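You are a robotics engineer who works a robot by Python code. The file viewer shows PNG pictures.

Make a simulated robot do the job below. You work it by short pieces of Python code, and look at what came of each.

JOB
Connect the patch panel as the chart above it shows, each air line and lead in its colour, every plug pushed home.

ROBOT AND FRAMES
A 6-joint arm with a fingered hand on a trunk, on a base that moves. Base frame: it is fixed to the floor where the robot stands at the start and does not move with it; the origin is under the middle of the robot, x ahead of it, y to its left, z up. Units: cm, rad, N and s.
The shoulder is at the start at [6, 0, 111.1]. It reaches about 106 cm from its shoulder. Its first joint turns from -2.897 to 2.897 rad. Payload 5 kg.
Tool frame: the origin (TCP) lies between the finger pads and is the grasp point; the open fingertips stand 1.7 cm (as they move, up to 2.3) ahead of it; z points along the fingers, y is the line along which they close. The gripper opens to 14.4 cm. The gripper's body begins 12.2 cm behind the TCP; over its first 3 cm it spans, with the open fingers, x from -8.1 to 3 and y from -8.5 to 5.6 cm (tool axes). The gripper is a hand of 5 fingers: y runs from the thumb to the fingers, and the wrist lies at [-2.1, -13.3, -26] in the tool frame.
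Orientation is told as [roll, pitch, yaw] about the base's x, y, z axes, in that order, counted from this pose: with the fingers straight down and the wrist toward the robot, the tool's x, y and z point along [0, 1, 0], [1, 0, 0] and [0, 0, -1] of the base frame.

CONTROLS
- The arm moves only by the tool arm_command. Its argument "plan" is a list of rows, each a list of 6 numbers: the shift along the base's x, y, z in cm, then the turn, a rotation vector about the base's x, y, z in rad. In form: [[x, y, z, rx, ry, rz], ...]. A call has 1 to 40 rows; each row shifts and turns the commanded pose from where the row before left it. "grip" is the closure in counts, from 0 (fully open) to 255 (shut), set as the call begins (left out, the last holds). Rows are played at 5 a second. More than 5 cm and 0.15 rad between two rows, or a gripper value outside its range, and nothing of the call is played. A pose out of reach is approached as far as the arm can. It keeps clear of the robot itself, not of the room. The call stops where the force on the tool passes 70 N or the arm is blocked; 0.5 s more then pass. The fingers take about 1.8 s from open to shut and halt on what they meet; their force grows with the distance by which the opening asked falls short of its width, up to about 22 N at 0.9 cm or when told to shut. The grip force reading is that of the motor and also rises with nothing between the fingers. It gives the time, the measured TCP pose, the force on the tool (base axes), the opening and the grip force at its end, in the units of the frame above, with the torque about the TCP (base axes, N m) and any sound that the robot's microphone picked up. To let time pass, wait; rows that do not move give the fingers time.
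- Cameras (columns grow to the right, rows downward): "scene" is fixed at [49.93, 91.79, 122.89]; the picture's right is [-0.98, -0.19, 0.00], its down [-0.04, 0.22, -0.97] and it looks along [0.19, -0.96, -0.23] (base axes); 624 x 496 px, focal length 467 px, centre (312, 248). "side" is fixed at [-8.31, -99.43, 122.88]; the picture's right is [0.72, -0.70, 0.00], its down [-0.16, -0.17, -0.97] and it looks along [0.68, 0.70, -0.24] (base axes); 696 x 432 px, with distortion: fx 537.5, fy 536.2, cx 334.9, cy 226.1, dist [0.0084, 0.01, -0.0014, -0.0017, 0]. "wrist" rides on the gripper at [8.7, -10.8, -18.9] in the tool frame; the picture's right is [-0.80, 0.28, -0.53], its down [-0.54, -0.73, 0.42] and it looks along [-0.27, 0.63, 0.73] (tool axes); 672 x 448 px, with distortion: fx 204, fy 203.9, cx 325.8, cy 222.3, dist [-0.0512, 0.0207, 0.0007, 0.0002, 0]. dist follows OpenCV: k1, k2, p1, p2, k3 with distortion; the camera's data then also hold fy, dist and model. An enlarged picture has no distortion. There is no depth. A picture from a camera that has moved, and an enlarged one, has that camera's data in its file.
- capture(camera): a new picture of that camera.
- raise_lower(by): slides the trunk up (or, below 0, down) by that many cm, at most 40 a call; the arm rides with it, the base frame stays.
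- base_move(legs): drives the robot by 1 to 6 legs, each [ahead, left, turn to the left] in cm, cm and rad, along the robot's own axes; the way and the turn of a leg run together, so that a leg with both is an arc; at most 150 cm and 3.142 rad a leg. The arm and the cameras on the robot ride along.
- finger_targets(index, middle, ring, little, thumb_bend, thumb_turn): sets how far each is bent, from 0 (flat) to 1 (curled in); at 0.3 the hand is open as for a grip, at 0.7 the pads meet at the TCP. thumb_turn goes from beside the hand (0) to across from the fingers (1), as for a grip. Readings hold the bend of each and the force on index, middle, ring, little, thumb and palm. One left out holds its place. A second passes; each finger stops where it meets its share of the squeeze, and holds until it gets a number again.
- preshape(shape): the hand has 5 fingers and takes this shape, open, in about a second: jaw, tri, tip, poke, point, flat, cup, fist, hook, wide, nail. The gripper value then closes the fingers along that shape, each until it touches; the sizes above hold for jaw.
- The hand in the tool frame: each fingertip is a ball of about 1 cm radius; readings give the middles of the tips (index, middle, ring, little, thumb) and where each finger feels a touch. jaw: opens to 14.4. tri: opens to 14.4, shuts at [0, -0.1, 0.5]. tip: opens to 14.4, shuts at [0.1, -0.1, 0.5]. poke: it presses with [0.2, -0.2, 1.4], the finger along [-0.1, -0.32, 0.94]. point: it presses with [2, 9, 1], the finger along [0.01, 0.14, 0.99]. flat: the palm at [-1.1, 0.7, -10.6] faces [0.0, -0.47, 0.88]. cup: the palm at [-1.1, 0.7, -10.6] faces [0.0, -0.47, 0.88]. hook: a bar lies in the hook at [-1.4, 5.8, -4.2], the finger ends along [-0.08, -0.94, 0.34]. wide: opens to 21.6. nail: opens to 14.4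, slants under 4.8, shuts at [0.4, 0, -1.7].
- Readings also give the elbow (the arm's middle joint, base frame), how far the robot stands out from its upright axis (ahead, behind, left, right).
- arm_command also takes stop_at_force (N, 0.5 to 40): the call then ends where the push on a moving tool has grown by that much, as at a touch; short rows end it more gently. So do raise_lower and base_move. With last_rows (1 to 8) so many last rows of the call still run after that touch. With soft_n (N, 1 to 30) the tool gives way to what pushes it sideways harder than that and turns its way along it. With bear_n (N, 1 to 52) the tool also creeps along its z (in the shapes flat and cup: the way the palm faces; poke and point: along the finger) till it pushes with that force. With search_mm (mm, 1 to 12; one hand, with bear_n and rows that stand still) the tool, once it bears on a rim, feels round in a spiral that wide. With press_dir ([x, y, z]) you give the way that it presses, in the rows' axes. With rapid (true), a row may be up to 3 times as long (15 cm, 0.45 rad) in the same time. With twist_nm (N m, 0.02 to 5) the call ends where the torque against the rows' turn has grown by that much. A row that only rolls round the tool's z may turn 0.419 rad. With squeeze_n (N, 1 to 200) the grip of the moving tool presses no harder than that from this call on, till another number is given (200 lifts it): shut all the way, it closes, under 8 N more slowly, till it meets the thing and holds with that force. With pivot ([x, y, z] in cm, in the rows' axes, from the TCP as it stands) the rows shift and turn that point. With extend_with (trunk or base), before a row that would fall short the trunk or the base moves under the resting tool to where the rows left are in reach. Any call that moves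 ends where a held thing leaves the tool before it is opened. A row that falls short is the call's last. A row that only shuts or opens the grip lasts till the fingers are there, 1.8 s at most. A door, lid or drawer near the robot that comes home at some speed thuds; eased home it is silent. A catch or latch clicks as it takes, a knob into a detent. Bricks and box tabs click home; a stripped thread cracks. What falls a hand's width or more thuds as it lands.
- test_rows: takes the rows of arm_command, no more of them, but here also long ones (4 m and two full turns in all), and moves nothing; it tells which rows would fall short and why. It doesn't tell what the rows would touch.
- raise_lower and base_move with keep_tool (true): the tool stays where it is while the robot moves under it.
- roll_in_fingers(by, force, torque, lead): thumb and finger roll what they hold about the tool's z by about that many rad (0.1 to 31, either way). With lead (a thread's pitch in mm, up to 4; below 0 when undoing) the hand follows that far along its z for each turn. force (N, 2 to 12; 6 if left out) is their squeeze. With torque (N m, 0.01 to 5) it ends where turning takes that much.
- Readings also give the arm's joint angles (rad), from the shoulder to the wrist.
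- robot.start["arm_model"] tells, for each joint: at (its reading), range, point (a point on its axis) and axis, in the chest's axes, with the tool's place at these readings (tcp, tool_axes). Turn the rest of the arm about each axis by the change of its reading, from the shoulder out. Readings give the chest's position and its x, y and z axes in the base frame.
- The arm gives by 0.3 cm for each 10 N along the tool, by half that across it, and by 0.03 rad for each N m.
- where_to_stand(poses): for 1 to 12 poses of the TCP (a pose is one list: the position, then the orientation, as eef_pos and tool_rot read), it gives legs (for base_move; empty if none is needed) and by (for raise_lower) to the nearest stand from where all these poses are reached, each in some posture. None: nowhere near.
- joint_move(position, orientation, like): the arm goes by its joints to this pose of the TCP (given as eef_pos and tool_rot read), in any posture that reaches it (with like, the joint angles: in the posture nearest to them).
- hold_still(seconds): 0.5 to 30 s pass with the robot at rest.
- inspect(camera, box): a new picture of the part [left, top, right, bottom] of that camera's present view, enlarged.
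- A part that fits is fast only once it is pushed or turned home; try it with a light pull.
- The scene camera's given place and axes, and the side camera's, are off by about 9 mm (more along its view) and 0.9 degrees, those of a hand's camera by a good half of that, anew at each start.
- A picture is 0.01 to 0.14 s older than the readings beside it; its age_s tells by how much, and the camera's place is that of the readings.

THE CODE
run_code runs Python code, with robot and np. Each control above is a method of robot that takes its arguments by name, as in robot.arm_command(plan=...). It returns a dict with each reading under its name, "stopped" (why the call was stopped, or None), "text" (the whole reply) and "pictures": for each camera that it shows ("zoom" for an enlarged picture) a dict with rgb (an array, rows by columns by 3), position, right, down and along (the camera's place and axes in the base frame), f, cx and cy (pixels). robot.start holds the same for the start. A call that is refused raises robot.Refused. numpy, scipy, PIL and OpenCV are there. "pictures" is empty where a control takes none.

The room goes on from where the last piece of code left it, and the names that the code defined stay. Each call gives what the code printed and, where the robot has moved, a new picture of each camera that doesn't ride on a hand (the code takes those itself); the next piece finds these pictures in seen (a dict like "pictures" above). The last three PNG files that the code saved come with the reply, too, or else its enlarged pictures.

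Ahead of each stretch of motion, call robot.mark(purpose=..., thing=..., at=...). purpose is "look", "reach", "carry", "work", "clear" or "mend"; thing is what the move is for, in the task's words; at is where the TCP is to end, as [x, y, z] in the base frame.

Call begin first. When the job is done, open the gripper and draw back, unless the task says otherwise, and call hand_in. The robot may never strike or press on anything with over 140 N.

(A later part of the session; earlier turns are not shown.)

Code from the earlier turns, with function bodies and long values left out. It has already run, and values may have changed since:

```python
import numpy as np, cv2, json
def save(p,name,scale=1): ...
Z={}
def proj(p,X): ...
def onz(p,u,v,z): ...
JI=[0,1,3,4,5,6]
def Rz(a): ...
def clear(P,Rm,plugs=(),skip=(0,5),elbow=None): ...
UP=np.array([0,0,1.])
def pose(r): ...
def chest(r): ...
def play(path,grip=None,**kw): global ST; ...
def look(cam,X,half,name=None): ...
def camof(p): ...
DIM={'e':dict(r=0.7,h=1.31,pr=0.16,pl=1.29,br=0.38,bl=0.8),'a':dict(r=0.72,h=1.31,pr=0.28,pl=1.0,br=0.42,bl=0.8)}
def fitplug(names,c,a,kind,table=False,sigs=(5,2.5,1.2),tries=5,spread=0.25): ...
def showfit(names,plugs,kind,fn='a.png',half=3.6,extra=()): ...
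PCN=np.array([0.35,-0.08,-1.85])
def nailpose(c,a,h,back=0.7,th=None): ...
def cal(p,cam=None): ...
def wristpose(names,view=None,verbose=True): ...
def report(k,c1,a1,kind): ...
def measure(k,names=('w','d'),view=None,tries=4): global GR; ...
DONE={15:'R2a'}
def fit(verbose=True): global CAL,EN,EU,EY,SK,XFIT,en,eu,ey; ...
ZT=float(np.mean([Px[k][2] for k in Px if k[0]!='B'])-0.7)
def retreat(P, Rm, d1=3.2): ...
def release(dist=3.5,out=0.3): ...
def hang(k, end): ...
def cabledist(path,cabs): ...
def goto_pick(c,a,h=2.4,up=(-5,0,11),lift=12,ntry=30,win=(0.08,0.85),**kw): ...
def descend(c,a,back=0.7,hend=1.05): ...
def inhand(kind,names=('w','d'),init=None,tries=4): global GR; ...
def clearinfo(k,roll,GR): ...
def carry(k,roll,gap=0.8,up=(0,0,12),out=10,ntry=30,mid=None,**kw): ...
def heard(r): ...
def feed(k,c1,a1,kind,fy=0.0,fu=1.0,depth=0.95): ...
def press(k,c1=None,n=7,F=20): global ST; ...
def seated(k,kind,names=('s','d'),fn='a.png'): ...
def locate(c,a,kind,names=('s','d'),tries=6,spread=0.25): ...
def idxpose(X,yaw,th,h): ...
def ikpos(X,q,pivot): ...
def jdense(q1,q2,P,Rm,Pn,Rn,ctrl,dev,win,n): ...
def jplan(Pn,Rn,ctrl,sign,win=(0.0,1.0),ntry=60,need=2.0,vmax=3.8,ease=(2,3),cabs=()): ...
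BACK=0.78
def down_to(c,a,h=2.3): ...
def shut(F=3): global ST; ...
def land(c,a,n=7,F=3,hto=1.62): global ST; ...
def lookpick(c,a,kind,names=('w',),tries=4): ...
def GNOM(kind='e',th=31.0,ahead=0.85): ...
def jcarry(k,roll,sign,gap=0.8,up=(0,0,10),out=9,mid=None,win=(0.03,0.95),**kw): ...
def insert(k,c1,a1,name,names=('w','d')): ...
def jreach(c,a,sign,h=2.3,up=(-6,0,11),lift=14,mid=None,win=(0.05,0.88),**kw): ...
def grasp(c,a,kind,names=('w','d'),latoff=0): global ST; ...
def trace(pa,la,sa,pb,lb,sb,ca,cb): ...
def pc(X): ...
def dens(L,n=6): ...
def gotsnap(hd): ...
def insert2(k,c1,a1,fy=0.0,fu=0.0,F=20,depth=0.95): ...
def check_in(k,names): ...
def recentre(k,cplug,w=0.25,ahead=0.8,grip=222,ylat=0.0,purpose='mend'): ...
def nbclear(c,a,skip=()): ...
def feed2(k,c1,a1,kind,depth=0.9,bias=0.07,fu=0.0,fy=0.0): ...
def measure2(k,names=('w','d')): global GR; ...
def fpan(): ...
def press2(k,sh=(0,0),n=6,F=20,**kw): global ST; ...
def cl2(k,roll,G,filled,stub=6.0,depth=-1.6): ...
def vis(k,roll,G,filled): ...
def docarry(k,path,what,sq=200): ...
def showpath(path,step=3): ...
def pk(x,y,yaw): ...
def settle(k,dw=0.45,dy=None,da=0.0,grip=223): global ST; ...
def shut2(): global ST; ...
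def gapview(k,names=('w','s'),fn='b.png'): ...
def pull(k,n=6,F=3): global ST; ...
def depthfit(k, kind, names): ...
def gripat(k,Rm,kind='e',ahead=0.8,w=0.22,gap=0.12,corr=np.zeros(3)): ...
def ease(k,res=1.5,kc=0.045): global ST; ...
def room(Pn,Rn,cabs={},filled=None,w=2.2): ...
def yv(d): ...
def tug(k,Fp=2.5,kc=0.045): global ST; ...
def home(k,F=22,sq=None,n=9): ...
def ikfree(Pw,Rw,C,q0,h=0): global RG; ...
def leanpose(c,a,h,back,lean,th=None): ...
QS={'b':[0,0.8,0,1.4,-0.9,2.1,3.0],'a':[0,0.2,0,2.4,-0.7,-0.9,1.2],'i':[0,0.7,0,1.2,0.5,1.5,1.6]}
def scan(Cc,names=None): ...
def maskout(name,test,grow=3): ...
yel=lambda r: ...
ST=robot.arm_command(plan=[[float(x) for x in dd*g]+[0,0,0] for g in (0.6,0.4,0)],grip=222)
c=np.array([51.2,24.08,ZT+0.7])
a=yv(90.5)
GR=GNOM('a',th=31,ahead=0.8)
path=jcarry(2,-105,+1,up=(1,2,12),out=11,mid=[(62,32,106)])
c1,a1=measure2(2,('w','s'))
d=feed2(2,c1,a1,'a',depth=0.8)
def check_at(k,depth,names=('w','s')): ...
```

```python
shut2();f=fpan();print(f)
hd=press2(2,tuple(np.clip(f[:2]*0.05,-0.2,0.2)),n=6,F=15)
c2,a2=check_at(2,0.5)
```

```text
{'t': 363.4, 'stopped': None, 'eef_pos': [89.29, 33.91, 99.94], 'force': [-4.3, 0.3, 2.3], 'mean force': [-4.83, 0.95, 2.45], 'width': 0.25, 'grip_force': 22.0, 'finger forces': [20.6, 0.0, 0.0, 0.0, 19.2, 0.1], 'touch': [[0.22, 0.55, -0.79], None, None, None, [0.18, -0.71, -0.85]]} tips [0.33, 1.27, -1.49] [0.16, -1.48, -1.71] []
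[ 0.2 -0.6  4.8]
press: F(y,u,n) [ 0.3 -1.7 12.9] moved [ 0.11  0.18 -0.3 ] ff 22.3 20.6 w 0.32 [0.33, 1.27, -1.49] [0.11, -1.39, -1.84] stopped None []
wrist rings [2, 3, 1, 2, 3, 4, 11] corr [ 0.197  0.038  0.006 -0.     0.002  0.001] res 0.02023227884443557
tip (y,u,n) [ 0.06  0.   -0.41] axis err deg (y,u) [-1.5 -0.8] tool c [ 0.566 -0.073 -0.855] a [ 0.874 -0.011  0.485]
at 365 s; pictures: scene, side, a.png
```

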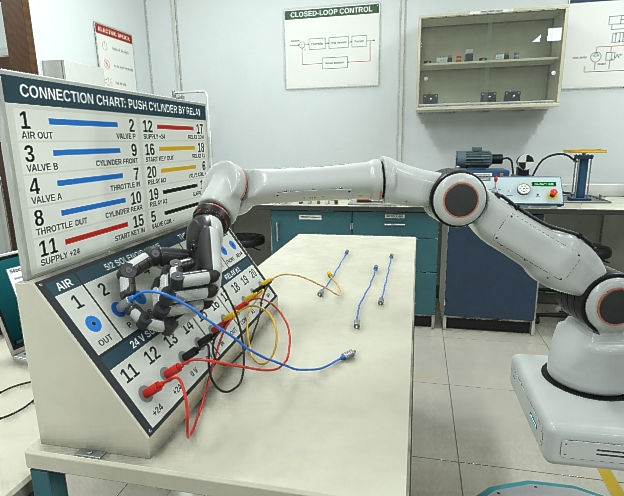

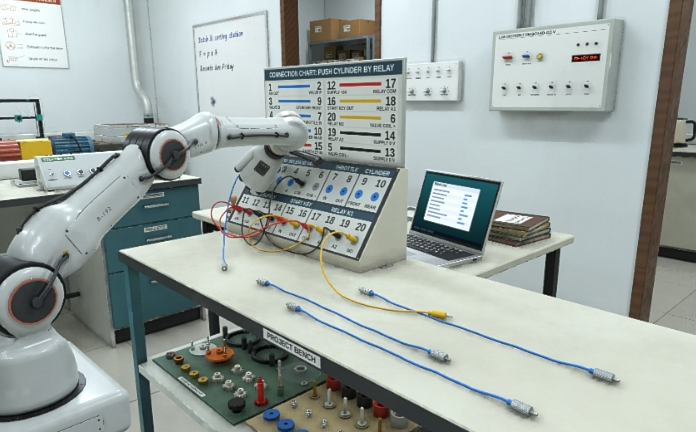

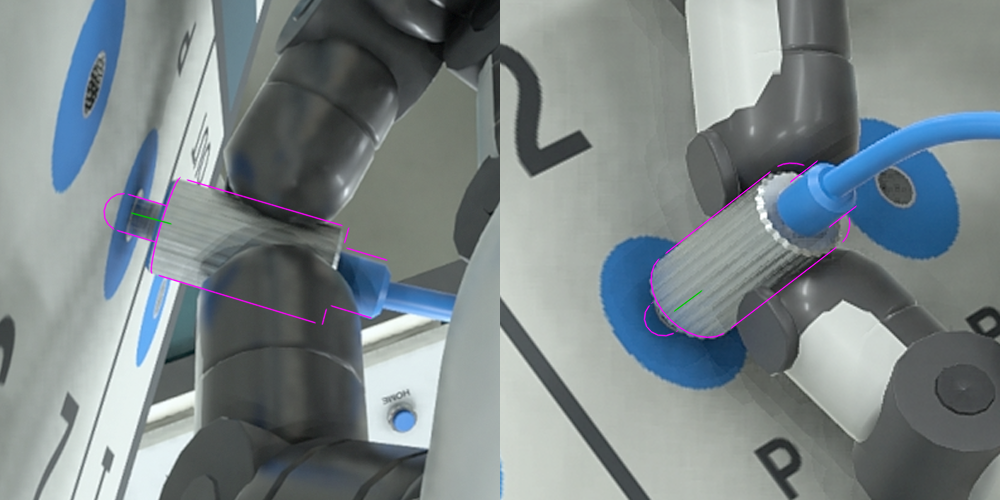

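```python
f=fpan()
hd=press2(2,tuple(np.clip(f[:2]*0.04,-0.2,0.2)),n=7,F=23)
c2,a2=check_at(2,0.7)
```

```text
press: F(y,u,n) [-0.3 -2.9 19.6] moved [-0.16 -0.04 -0.84] ff 26.2 24.2 w 0.35 [0.33, 1.27, -1.49] [-0.1, -1.42, -1.85] stopped None ['heard: snap']
wrist rings [2, 3, 2, 3, 4] corr [ 0.138  0.078  0.103  0.001 -0.    -0.001] res 0.009712995699503901
tip (y,u,n) [ 0.22 -0.06 -0.84] axis err deg (y,u) [-1.2 -1. ] tool c [ 0.067  0.031 -0.814] a [ 0.873 -0.007  0.489]
at 367 s; pictures: scene, side, a.png
```

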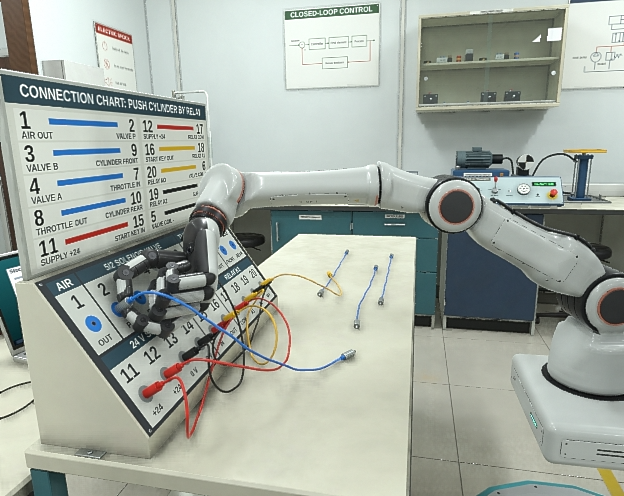

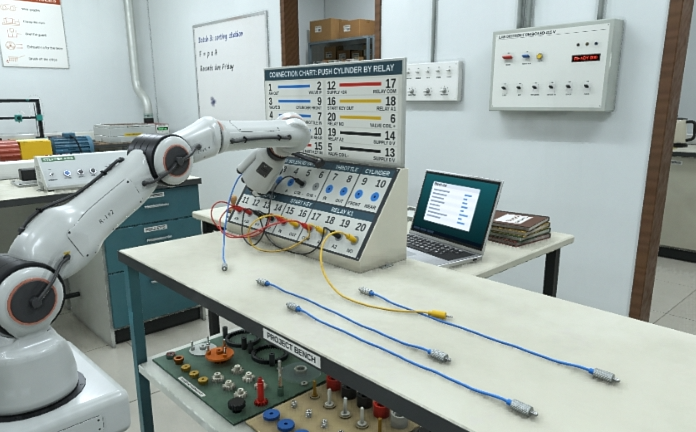

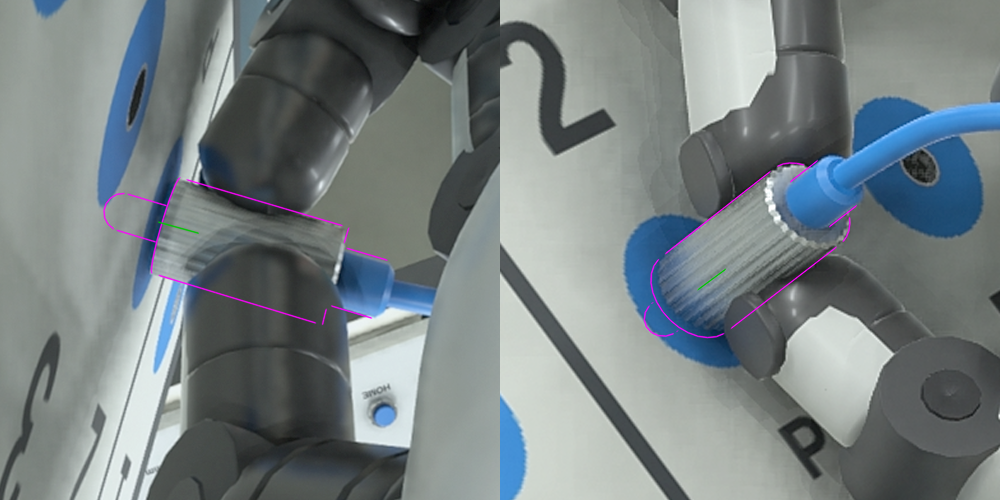

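```python
tug(2,Fp=1.0);release();DONE[2]='B1a';gapview(2);print(depthfit(2,'a',['s']))
sd=robot.capture(camera='side')['pictures']['side'];g=onz(cal(sd,'side'),224.5,267,ZT+0.7);print(g)
c,a=locate(g,yv(-125),'a',('s','d'),tries=10,spread=0.4)
Cnow=chest(ST)[0]
print(ikfree(*nailpose(c,a,1.3,BACK),Cnow,QS['b']))
```

```text
tug: F [0.7 2.4 1.3] moved 0.21 []
t 370.6 stopped None pos [ 86.65  31.47 100.73] err [-0.03  0.06 -0.24] rot err [-0.001  0.001 -0.002] F [0.2, 0.1, 0.2] w 2.46 ff [0.1, 0.0, 0.0, 0.0, 0.0, 0.1] q [-0.17  0.7   0.99  0.57  1.47  2.06] chest z 92.12
(0.43, 8.5)
[59.289  9.607 82.695]
plug [59.37   9.62  82.695] [-0.596 -0.803  0.   ] yaw -126.6 score 65
(array([-0.263,  0.881,  0.   ,  1.008, -1.005,  2.805,  3.011]), np.float64(1.3076044910782666e-05))
at 371 s; pictures: scene, side, b.png, a.png
```

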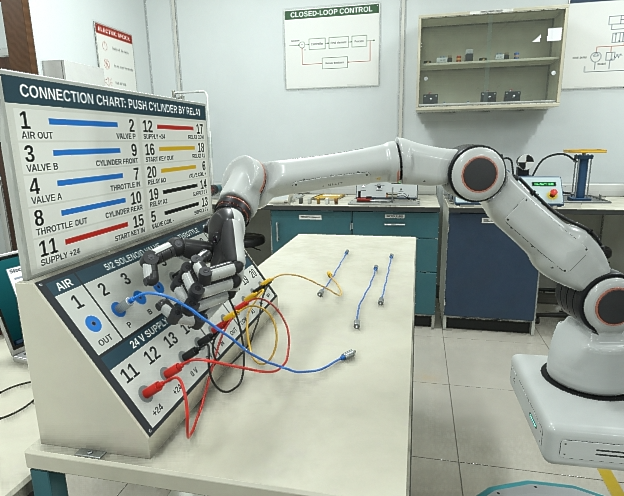

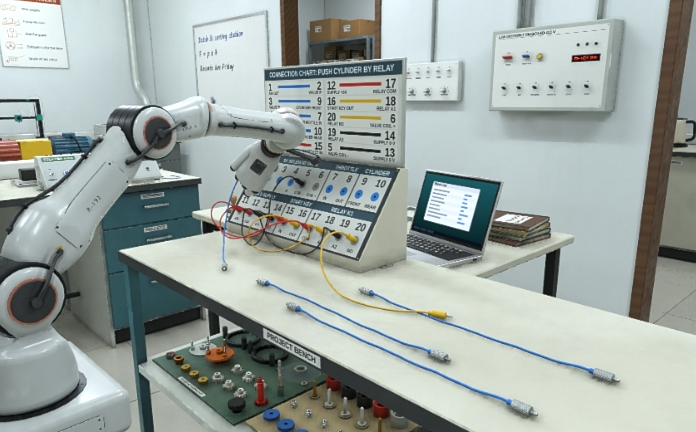

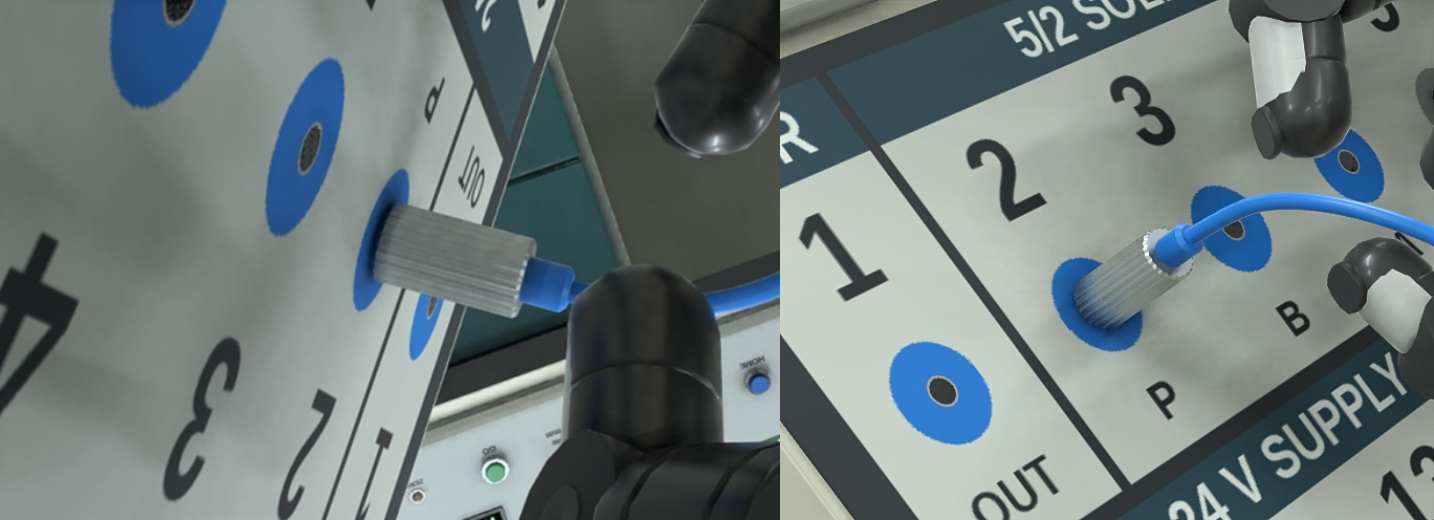

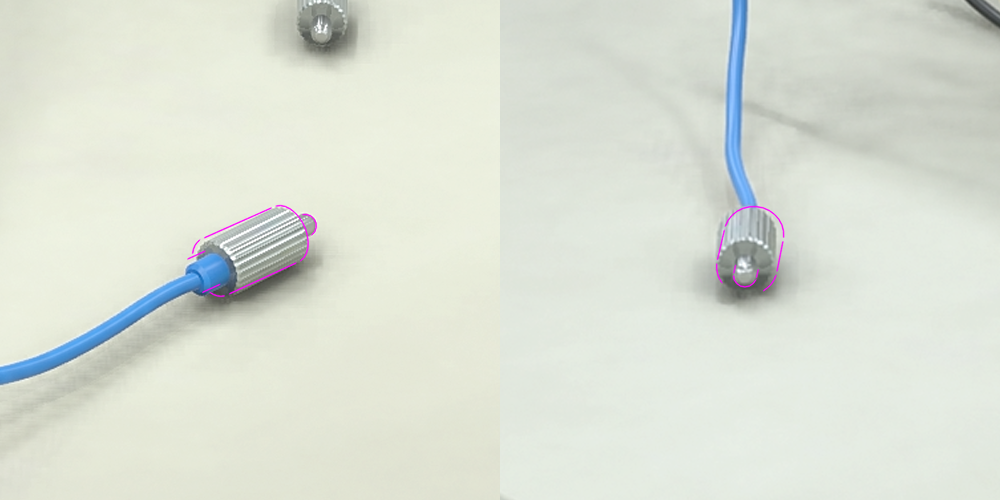

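```python
c2,a2,s=fitplug(['s','d'],c+[-0.05,0.05,0],yv(-121),'a',table=True,tries=6,spread=0.08,sigs=(2.5,1.5));print(c2,np.degrees(np.arctan2(a2[1],a2[0])),s)
showfit(['s','d'],[(c2,a2)],'a',half=3.5)
for yaw in (-122,-115,-110,-105,-100):
    for lean in (0,-4):
        pz=leanpose(c,yv(yaw),1.3,BACK,lean);qq,e=ikfree(*pz,Cnow,QS['b']);print(yaw,lean,qq[JI].round(2),round(e,3),room(*pz))
ps_=robot.inspect(camera='scene',box=[110,250,380,440])['pictures']['zoom'];save(ps_,'b.png',1.6)
pd_=robot.inspect(camera='side',box=[195,165,365,295])['pictures']['zoom'];save(pd_,'c.png',1.5)
```

```text
[59.305  9.688 82.695] -123.49486544554712 71.41392917803675
-122 0 [-0.29  0.88  1.01 -1.09  2.85  2.91] 0.0 panel 4.7(26) | 5: 1.6 stub -0.3(26)
-122 -4 [-0.5   1.54  0.48 -2.86  2.86 -6.  ] 2.271 panel 3.2(26) | 15: 3.1 stub 1.2(25) | 5: 0.4 stub -1.3(26)
-115 0 [-0.32  0.88  1.02 -1.2   2.86  2.78] 0.03 panel 5.5(26) | 5: 2.7 stub 0.9(26)
-115 -4 [-0.46  1.65  0.03 -2.86  2.86 -6.  ] 2.133 panel 4.0(26) | 15: 3.5 stub 1.5(25) | 5: 1.3 stub -0.4(26)
-110 0 [-0.35  0.87  1.04 -1.24  2.86  2.72] 0.021 panel 6.2(26)
-110 -4 [-0.53  1.78  0.03 -2.86  2.86 -6.  ] 2.169 panel 4.6(26) | 5: 2.5 stub 0.9(26)
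-105 0 [-0.37  0.85  1.06 -1.26  2.85  2.69] 0.0 panel 7.0(26)
-105 -4 [-0.49  1.32  0.55 -2.86  2.86 -6.  ] 1.979 panel 5.4(26)
-100 0 [-0.4   0.84  1.09 -1.27  2.8   2.66] 0.0 panel 8.0(26)
-100 -4 [-0.51  1.31  0.54 -2.86  2.86 -6.  ] 1.917 panel 6.3(26)
at 371 s; pictures: a.png, b.png, c.png
```

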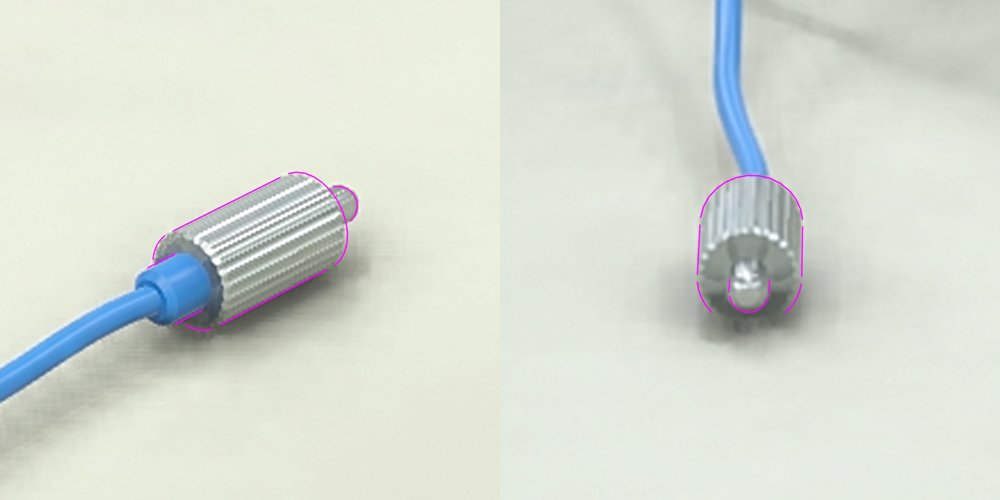

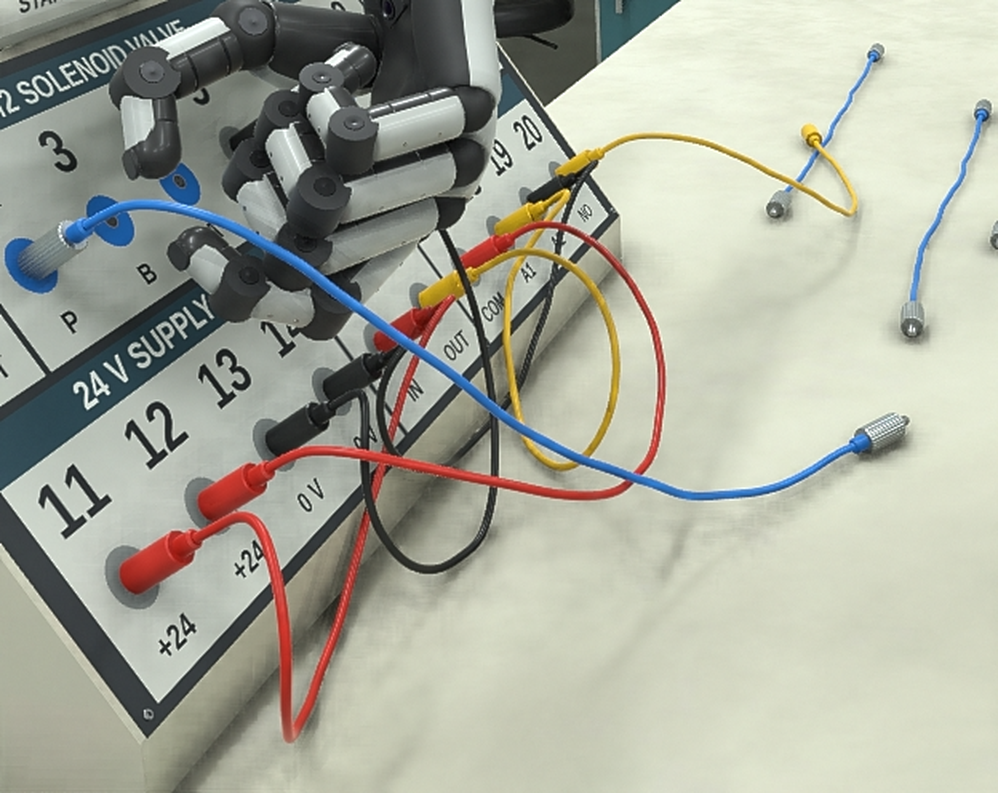

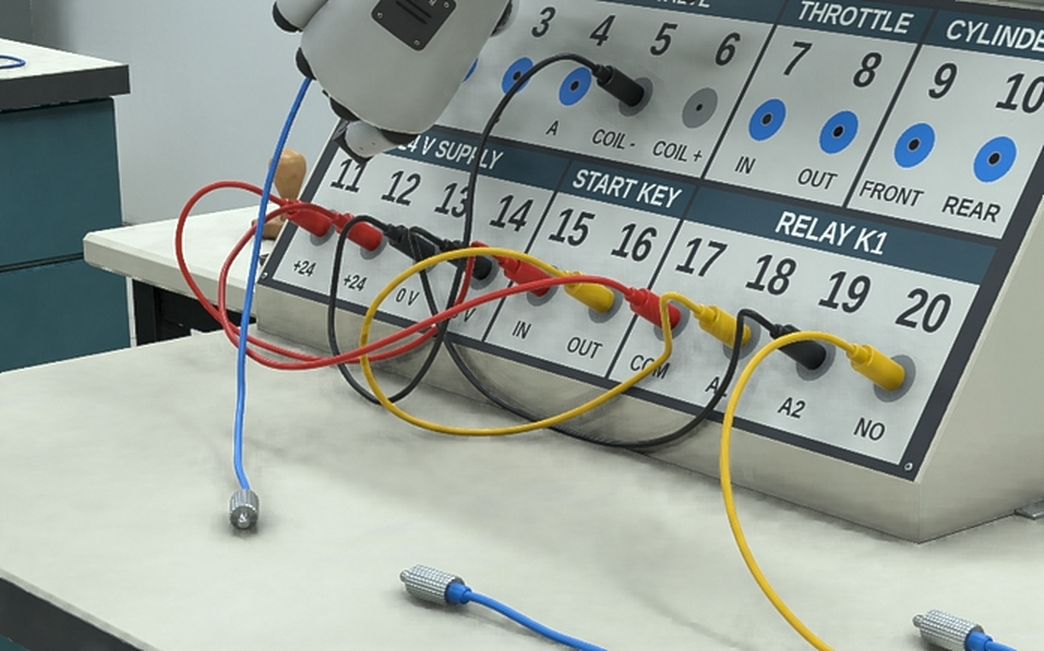

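```python
c=c2.copy();aP=a2.copy();aH=yv(-112)
for z in (95,96,97): print(z,ikfree(*nailpose(c,aH,1.3,BACK),np.r_[Cnow[:2],z],QS['b'])[0][JI].round(2),ikfree(*nailpose(c,aH,2.5,BACK),np.r_[Cnow[:2],z],QS['b'])[0][JI].round(2))
print(room(*nailpose(c,aH,1.3,BACK)))
P,Rm=pose(ST);print(np.round(clear(P+[0,0,4],Rm,list(DONE)),1))
robot.mark(purpose='clear',thing='seated air plug',at=[float(x) for x in P+[0,0,4]])
ST=robot.raise_lower(by=4.0);print(ST['eef_pos'],ST['force'],ST['chest position'])
LB=trace(pd_,[(305,82),(285,130),(265,195),(250,280),(240,370),(236,450),(243,488)],1.5,ps_,[(85,228),(130,206),(200,218),(270,250),(350,305),(430,362),(510,420),(590,462),(680,494),(760,490),(820,465),(855,447)],1.6,'side','scene');print(LB.round(1));CB=dens(LB)
LRr=trace(pd_,[(625,290),(580,281),(520,290),(460,312),(400,340),(350,360),(300,367),(255,357),(228,325),(222,285),(240,245),(275,215)],1.5,ps_,[(512,238),(560,222),(610,245),(648,305),(663,380),(652,450),(625,487),(570,496),(490,482),(410,463),(320,451),(275,465)],1.6,'side','scene');print(LRr.round(1));CRr=dens(LRr)
path=jreach(c,aH,+1,up=(-14,-4,5),lift=13,h=2.5,ntry=80)
showpath(path,2);print(cabledist(path,[CB]));print(cabledist(path,[CRr]))
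```

```text
95 [-0.34  0.9   1.05 -1.06  2.7   2.91] [-0.34  0.88  1.04 -1.12  2.77  2.85]
96 [-0.34  0.91  1.06 -1.02  2.66  2.95] [-0.34  0.89  1.05 -1.07  2.71  2.9 ]
97 [-0.34  0.92  1.07 -0.99  2.61  2.98] [-0.34  0.9   1.06 -1.03  2.66  2.94]
panel 6.0(26)
[16.6  6.4  2.4]
[86.48, 31.4, 104.66] [-0.3, -0.3, 0.4] [5.73, -3.96, 96.3]
[[79.4 32.7 99. ]
 [77.1 31.5 96.6]
 [74.4 29.7 93.4]
 [71.2 26.8 89.5]
 [67.7 22.8 85.7]
 [64.1 17.7 83.1]
 [61.8 13.5 82.5]]
[[80.3  5.4 90.8]
 [77.4  5.5 91.8]
 [74.7  7.1 91.5]
 [72.5  9.3 90.3]
 [70.6 12.1 88.7]
 [69.5 14.9 87.4]
 [68.9 18.8 86.4]
 [69.1 23.3 86.1]
 [69.5 26.5 87.3]
 [71.1 29.6 88.7]
 [73.8 31.7 90.3]
 [77.  32.9 91.4]]
jplan cost 25.1 dev [ 0.18 -0.47  0.16] rows 21 clear [1.6 6.5 2.5] from [-0.17  0.7   0.99  0.57  1.47  2.06] to [-0.34  0.9   1.05 -1.06  2.7   2.91] | every row is in reach
[ 84.3  29.3 105.1] z [ 0.57  0.81 -0.13] a [ 0.82 -0.05 -0.57] [17.1  7.8  3.9]
[ 78.4  26.6 105.7] z [ 0.6   0.76 -0.24] a [ 0.76 -0.14 -0.63] [18.2 12.7 10.1]
[ 72.7  22.7 104. ] z [ 0.63  0.65 -0.42] a [ 0.66 -0.32 -0.68] [17.4 16.  11.8]
[ 68.6  19.3 101.3] z [ 0.6   0.51 -0.61] a [ 0.54 -0.49 -0.69] [15.3 17.2 13.2]
[65.9 16.7 98.6] z [ 0.52  0.35 -0.78] a [ 0.4  -0.63 -0.66] [13.2 17.1 12.4]
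[64.1 14.8 96.3] z [ 0.41  0.18 -0.9 ] a [ 0.26 -0.76 -0.6 ] [11.5 16.5 11.6]
[62.7 13.4 94.1] z [ 0.27  0.   -0.96] a [ 0.12 -0.87 -0.49] [10.  15.7 11.2]
[61.6 12.3 92. ] z [ 0.13 -0.18 -0.97] a [-0.03 -0.94 -0.34] [ 8.5 14.9 11.1]
[60.7 11.4 89.9] z [-0.01 -0.35 -0.94] a [-0.18 -0.97 -0.17] [ 6.7 14.3  9.6]
[60.  10.7 87.5] z [-0.15 -0.47 -0.87] a [-0.32 -0.95 -0.  ] [4.5 9.6 4.9]
[59.6 10.4 84.5] z [-0.2  -0.49 -0.85] a [-0.33 -0.94  0.04] [1.6 6.7 2.7]
[ 2.9  3.6  5.9  8.1  9.8 11.1 11.8 12.1 11.9 11.7 11.1 10.6 10.   9.2  8.5  7.8  7.1  6.2  4.5  2.6  1.6]
[ 8.9  9.9 11.1 12.  12.5 12.5 11.6 11.  10.6 10.1  9.1  8.   6.7  5.7  4.9  4.3  4.2  4.5  4.1  3.1  2.9]
at 372 s; pictures: scene, side
```

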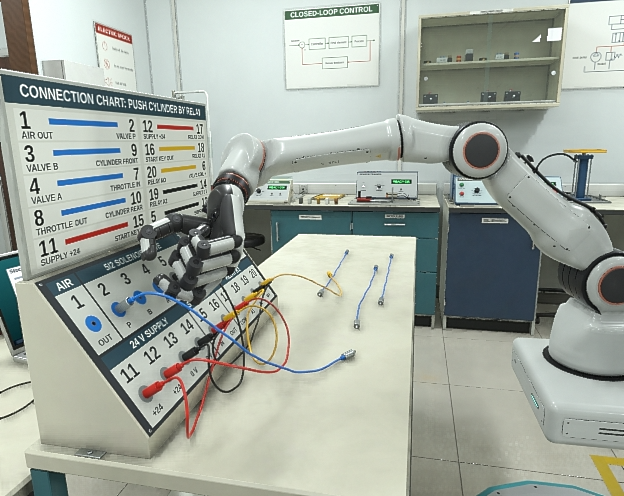

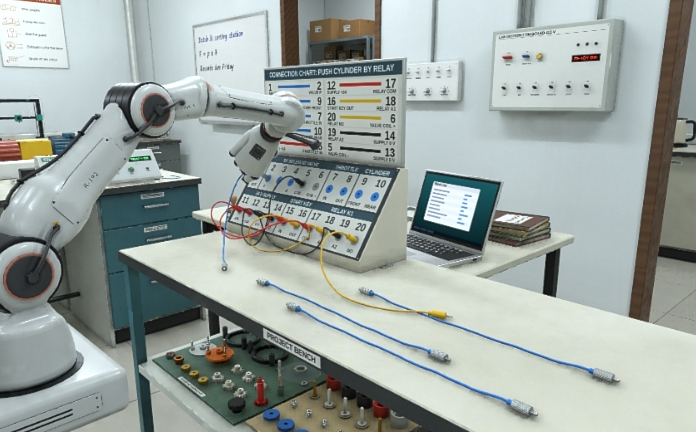

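```python
Pn,Rn=path[-1]
robot.mark(purpose='reach',thing='second plug of the first air line',at=[float(x) for x in Pn])
play(path,grip=215)
look('wrist',c,4,'w');look('side',c,4,'d')
c_w,a_w,s=fitplug(['w','d'],c,aP,'a',table=True,tries=5,spread=0.1,sigs=(3,1.5));showfit(['w','d'],[(c_w,a_w)],'a',half=4)
P,Rm=pose(ST);X=P+Rm@PCN;print(c_w,a_w,np.array([(X-c_w)@a_w,(X-c_w)@np.cross(a_w,UP),X[2]-ZT]).round(2))
```

```text
t 376.4 stopped None pos [59.58  9.81 82.76] err [0.31 0.   0.02] rot err [-0.003  0.     0.   ] F [-0.3, -0.2, 0.5] w 2.22 ff [0.1, 0.0, 0.0, 0.0, 0.0, 0.0] q [-0.34  0.91  1.03 -1.09  2.73  2.88] chest z 96.25
[59.231  9.717 82.695] [-0.531 -0.848  0.   ] [-0.96 -0.2   2.52]
at 376 s; pictures: scene, side, a.png
```

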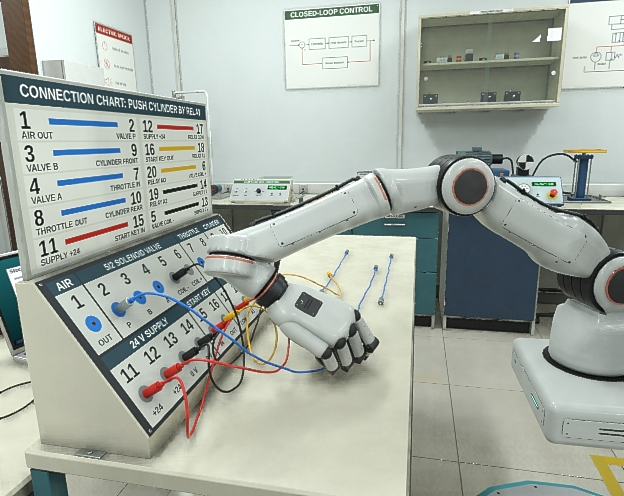

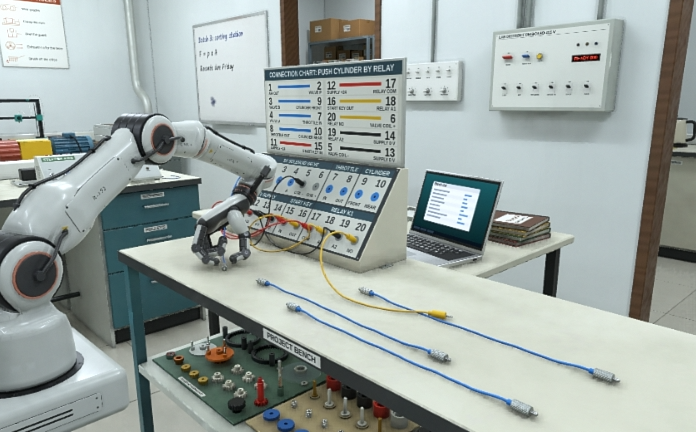

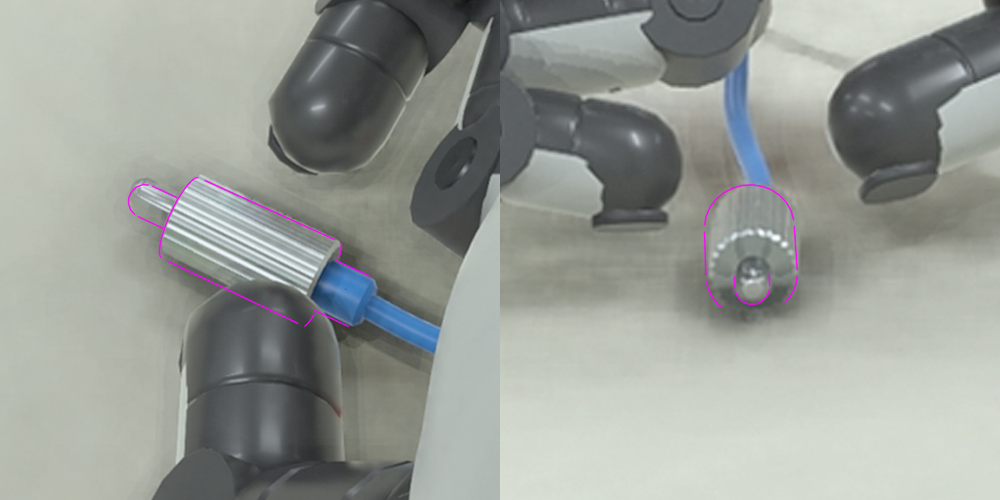

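```python
aH=yv(-114);cc=(c+c_w)/2-aP*0.75+aH*BACK
grasp(cc,aH,'a',('w','d'))
print(ST['joint angles'])
GR=GNOM('a',th=31,ahead=0.8)
for r in (-100,-104,-108): cl2(1,r,GR,list(DONE),depth=-1.3)
```

```text
landed h 1.26 along -0.88 lat -0.02 F [0.1, -0.2, 1.6] [0.05, -0.19, 0.89] ff [0.0, 0.0, 0.0, 0.0, 1.2, 0.0] touch [None, None, None, None, [-0.38, -2.7, -0.88]]
{'t': 379.6, 'stopped': None, 'eef_pos': [59.39, 9.81, 81.46], 'force': [0.8, -0.2, 1.6], 'mean force': [0.14, -0.24, 1.95], 'width': 0.95, 'grip_force': 2.7, 'finger forces': [2.6, 0.0, 0.0, 0.0, 3.4, 0.0], 'touch': [[0.37, 0.68, -1.34], None, None, None, [0.03, -1.07, -1.48]]} tips [0.47, 1.47, -1.63] [0.39, -1.72, -1.92] []
[-0.33, 0.916, 0.0, 1.045, -1.012, 2.667, 2.957]
1 -100 cam 1.1/5.3 table 11.7 {} [-0.28  1.09  0.42  0.4   1.57  2.23]
1 -104 cam 1.1/5.3 table 11.6 {} [-0.27  0.98  0.64  0.53  1.43  2.21]
1 -108 cam 1.1/5.3 table 11.5 {2: (2.1, 1.3, 8)} [-0.27  0.92  0.78  0.65  1.33  2.17]
at 380 s; pictures: scene, side, a.png
```

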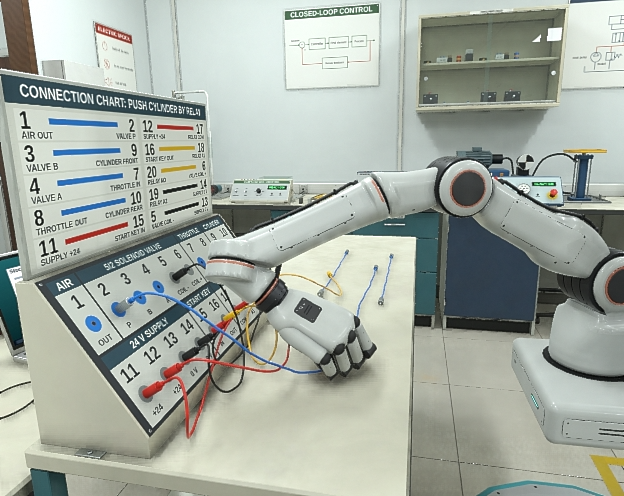

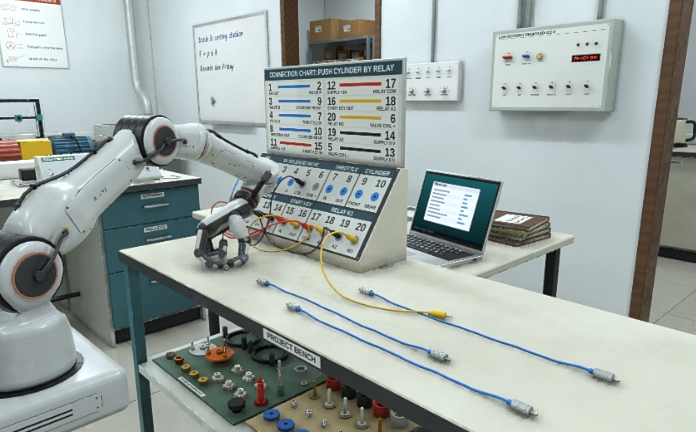

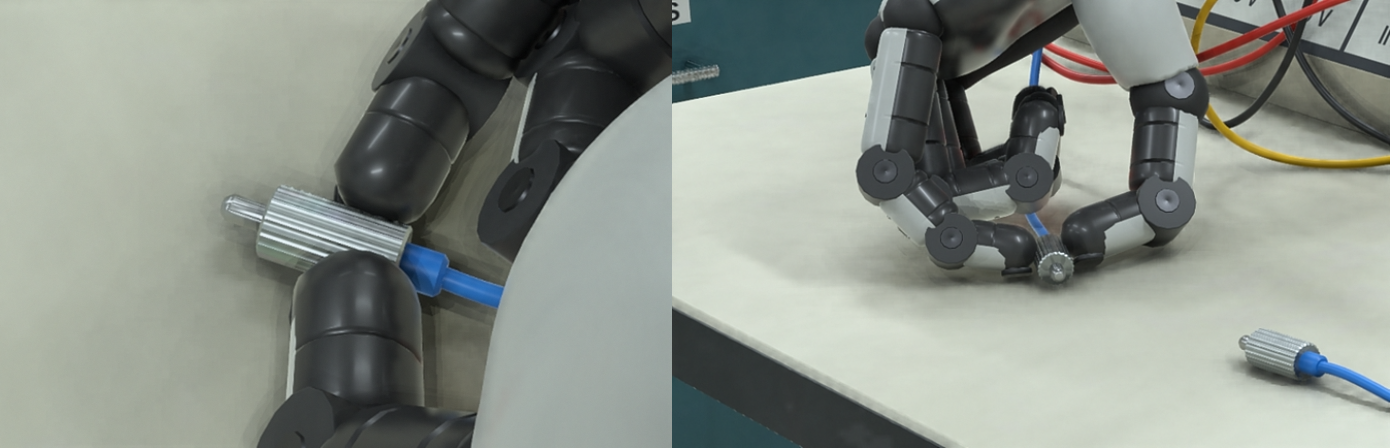

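```python
GR=GNOM('a',th=31,ahead=0.9)
path=jcarry(1,-105,+1,gap=0.95,up=(-2,0,14),out=12,mid=[(62,30,108)])
showpath(path,2);print(cabledist(path,[CB]))
```

```text
jplan cost 29.2 dev [ 0.15 -0.29 -0.04] rows 22 clear [0.3 2.9 1.7] from [-0.33  0.92  1.04 -1.01  2.67  2.96] to [-0.28  0.87  0.82  0.59  1.36  2.18] | every row is in reach
[59.6 10.5 84.7] z [-0.2  -0.48 -0.85] a [-0.38 -0.92  0.01] [1.9 6.9 2.6]
[59.3 11.8 89.3] z [-0.07 -0.36 -0.93] a [-0.26 -0.95 -0.17] [ 6.4 13.5  8.7]
[59.7 13.8 92.9] z [ 0.07 -0.19 -0.98] a [-0.11 -0.93 -0.35] [ 9.7 17.2 13.7]
[60.4 16.1 95.9] z [ 0.2  -0.01 -0.98] a [ 0.06 -0.86 -0.51] [12.2 18.7 14. ]
[61.6 18.9 98.6] z [ 0.32  0.18 -0.93] a [ 0.23 -0.75 -0.62] [14.4 19.9 14.9]
[ 63.3  22.  101.1] z [ 0.41  0.37 -0.83] a [ 0.39 -0.6  -0.7 ] [16.3 20.6 15.8]
[ 65.8  25.7 103.4] z [ 0.48  0.55 -0.69] a [ 0.54 -0.44 -0.72] [18.  20.6 16.8]
[ 69.9  30.2 105.3] z [ 0.52  0.69 -0.5 ] a [ 0.67 -0.26 -0.7 ] [19.2 19.  14.6]
[ 75.8  34.5 105.9] z [ 0.54  0.78 -0.32] a [ 0.75 -0.12 -0.65] [18.9 15.1 10.3]
[ 82.4  37.2 104.3] z [ 0.56  0.81 -0.17] a [ 0.8  -0.04 -0.6 ] [16.6  9.   5.4]
[ 86.9  37.9 101.5] z [ 0.57  0.81 -0.12] a [ 0.82 -0.02 -0.58] [13.6  3.9  3.1]
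[ 1.8  4.7  6.4  8.   9.6 11.1 12.2 13.  13.4 13.5 13.4 13.1 12.7 11.8 10.3  8.6  6.6  4.8  2.5  0.2 -0.2 -0.7]
at 380 s; pictures: scene, side
```

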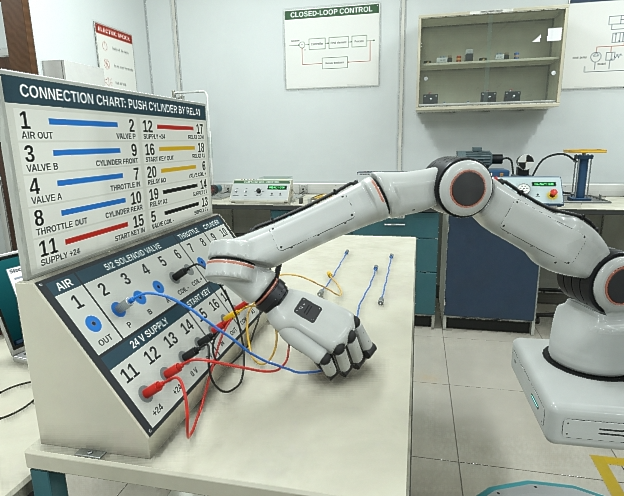

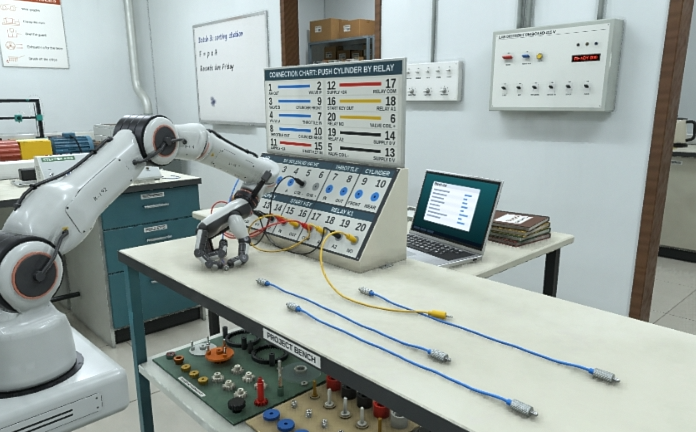

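```python
docarry(1,path,'air line plug',sq=14)
c1,a1=measure2(1,('w','s'))
```

```text
t 384.9 stopped None pos [ 88.43  39.58 100.8 ] err [-0.08 -0.01  0.02] rot err [ 0.001  0.003 -0.002] F [0.1, 0.5, -0.5] w 0.45 ff [9.9, 0.0, 0.0, 0.0, 8.5, 0.0] q [-0.28  0.86  0.81  0.58  1.36  2.19] chest z 96.2
{'t': 384.9, 'stopped': None, 'eef_pos': [88.43, 39.58, 100.8], 'force': [0.1, 0.5, -0.5], 'mean force': None, 'width': 0.45, 'grip_force': 6.4, 'finger forces': [9.9, 0.0, 0.0, 0.0, 8.5, 0.0], 'touch': [[0.22, 0.49, -0.97], None, None, None, [0.33, -0.69, -1.21]]} tips [0.49, 1.23, -1.58] [0.23, -1.54, -1.85] []
wrist rings [1, 2, 1, 2, 3, 11] corr [ 0.116  0.129  0.052 -0.001  0.003  0.002] res 0.02067245918420335
tip (y,u,n) [ 0.75 -0.12  0.42] axis err deg (y,u) [14.6 -3.3] tool c [ 1.26  -0.097 -0.28 ] a [0.711 0.103 0.696]
tip (y,u,n) [ 0.65 -0.09  0.41] axis err deg (y,u) [ 8.1 -1.7] tool c [ 1.151 -0.028 -0.181] a [0.782 0.045 0.621]
score 71
at 385 s; pictures: scene, side, a.png
```

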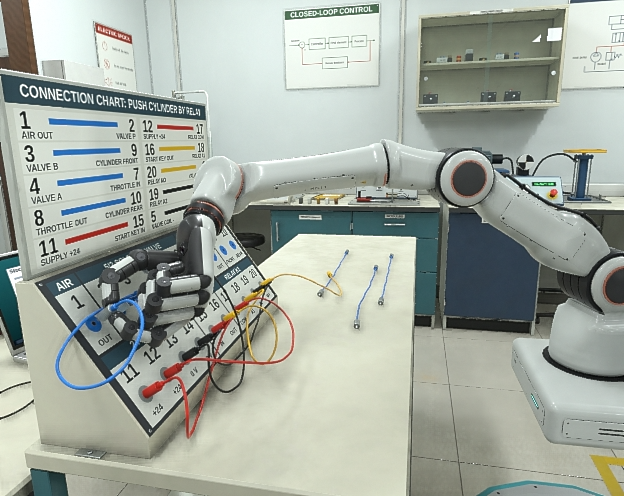

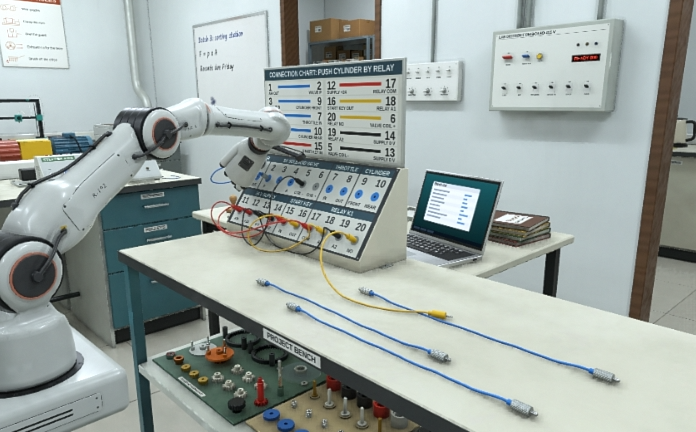

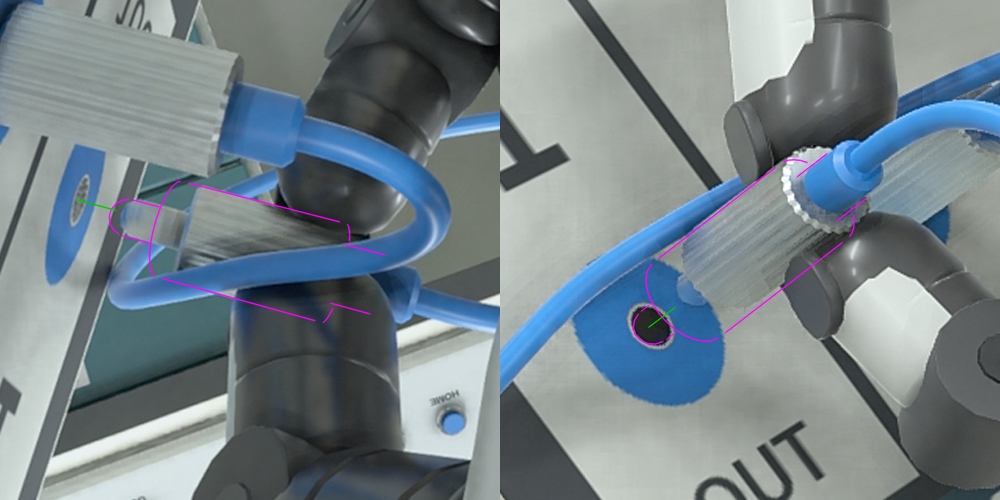

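```python
P,Rm=pose(ST);Gn=GNOM('a',th=31,ahead=0.95);cn=P+Rm@(Gn['c']+[0,-0.08,0])+[0.1,0.11,0.05]
c1,a1,s=fitplug(['w','s'],cn,-EN,'a',tries=3,spread=0.04,sigs=(2,1.2));report(1,c1,a1,'a')
showfit(['w','s'],[(c1,a1)],'a',extra=[[SK[1],SK[1]+EN*0.6]],half=3.0)
p=robot.inspect(camera='wrist',box=[230,130,440,270])['pictures']['zoom'];save(p,'b.png',1.4)
p=look('scene',SK[1]+EN*3-EU*1,8);save(p,'c.png',1.4)
```

```text
tip (y,u,n) [-0.07  0.05  0.7 ] axis err deg (y,u) [ 0.1 -0. ] tool c [ 1.072 -0.209 -0.668] a [ 0.856 -0.022  0.517]
at 385 s; pictures: a.png, b.png, c.png
```

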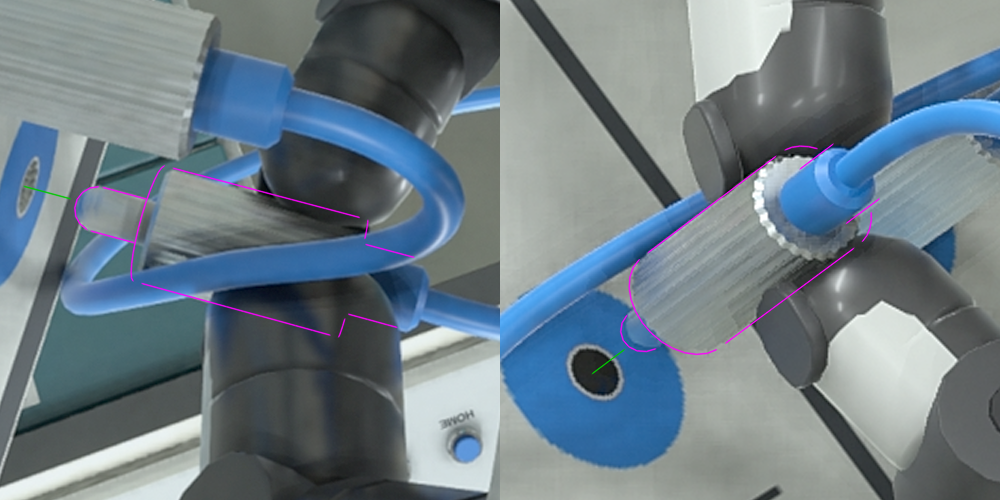

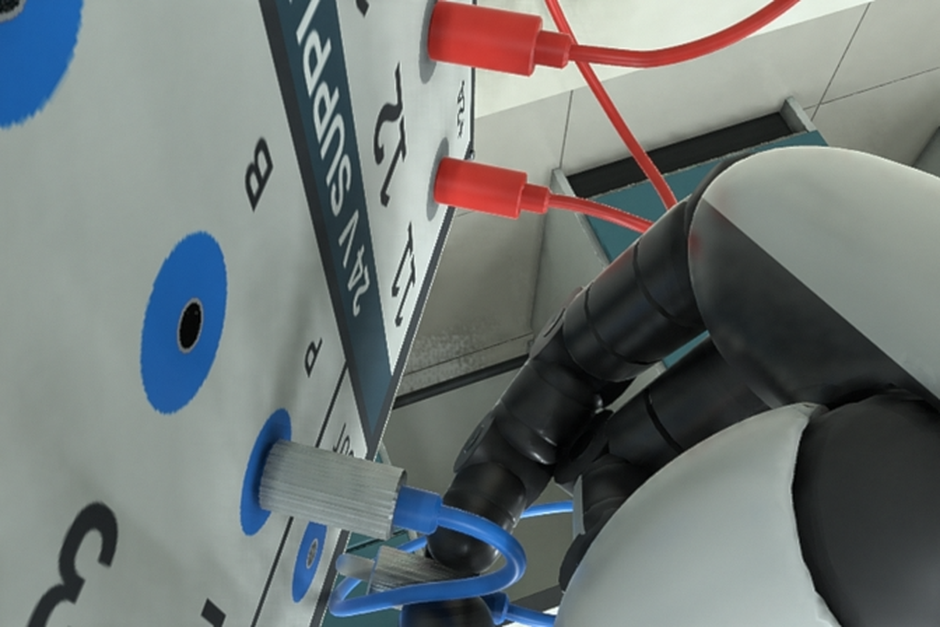

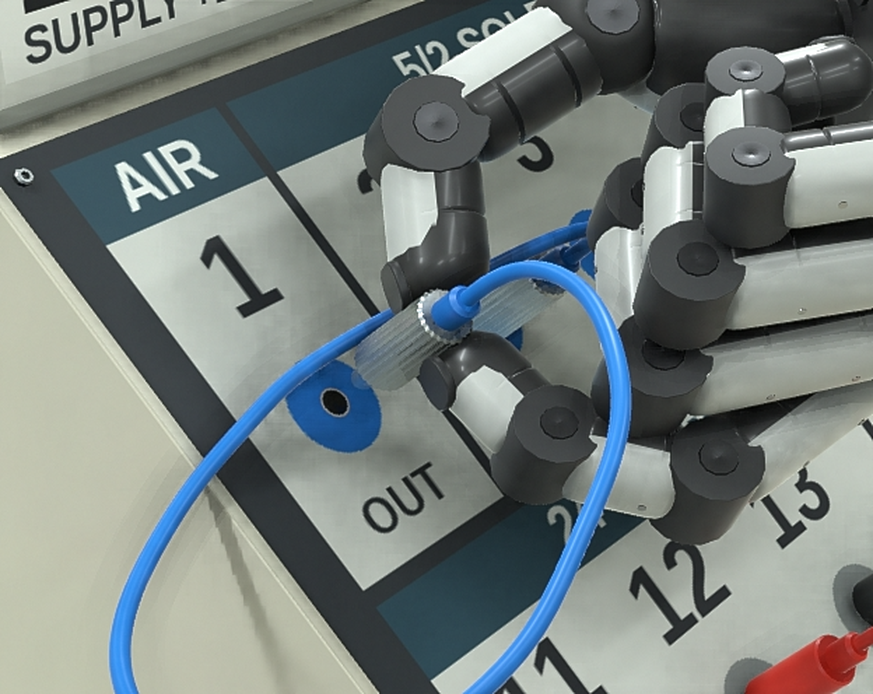

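```python
def tile2px(name,c,half,uv):
    q=cal(Z[name],camof(Z[name]));u0=proj(q,c)[0];pc_=q['f']/((c-q['position'])@q['along']);s=250/(half*pc_)
    return (np.array(uv,float)-250)/s+u0
lw=[tile2px('w',c1,3.0,u) for u in [(440,225),(400,250),(330,258),(260,265),(190,278),(140,290),(100,297)]]
sc=look('scene',SK[1]+EN*3-EU*1,8)
ls=[(590,228),(545,238),(495,262),(440,288),(390,315),(340,345),(290,378),(240,430),(205,475),(160,545)]
Lh=trace(Z['w'],lw,1.0,sc,ls,1.4,'wrist','scene')
for X in Lh: d=X-SK[1];print(np.array([d@EY,d@EU,d@EN]).round(2))
```

```text
[-4.02  0.24  5.05]
[-3.54  0.46  4.72]
[-3.03  0.6   4.04]
[-3.16  0.79  3.38]
[-2.08  0.93  2.58]
[-0.98  0.99  1.92]
[0.17 0.99 1.3 ]
at 385 s; pictures: 827_zoom.png
```

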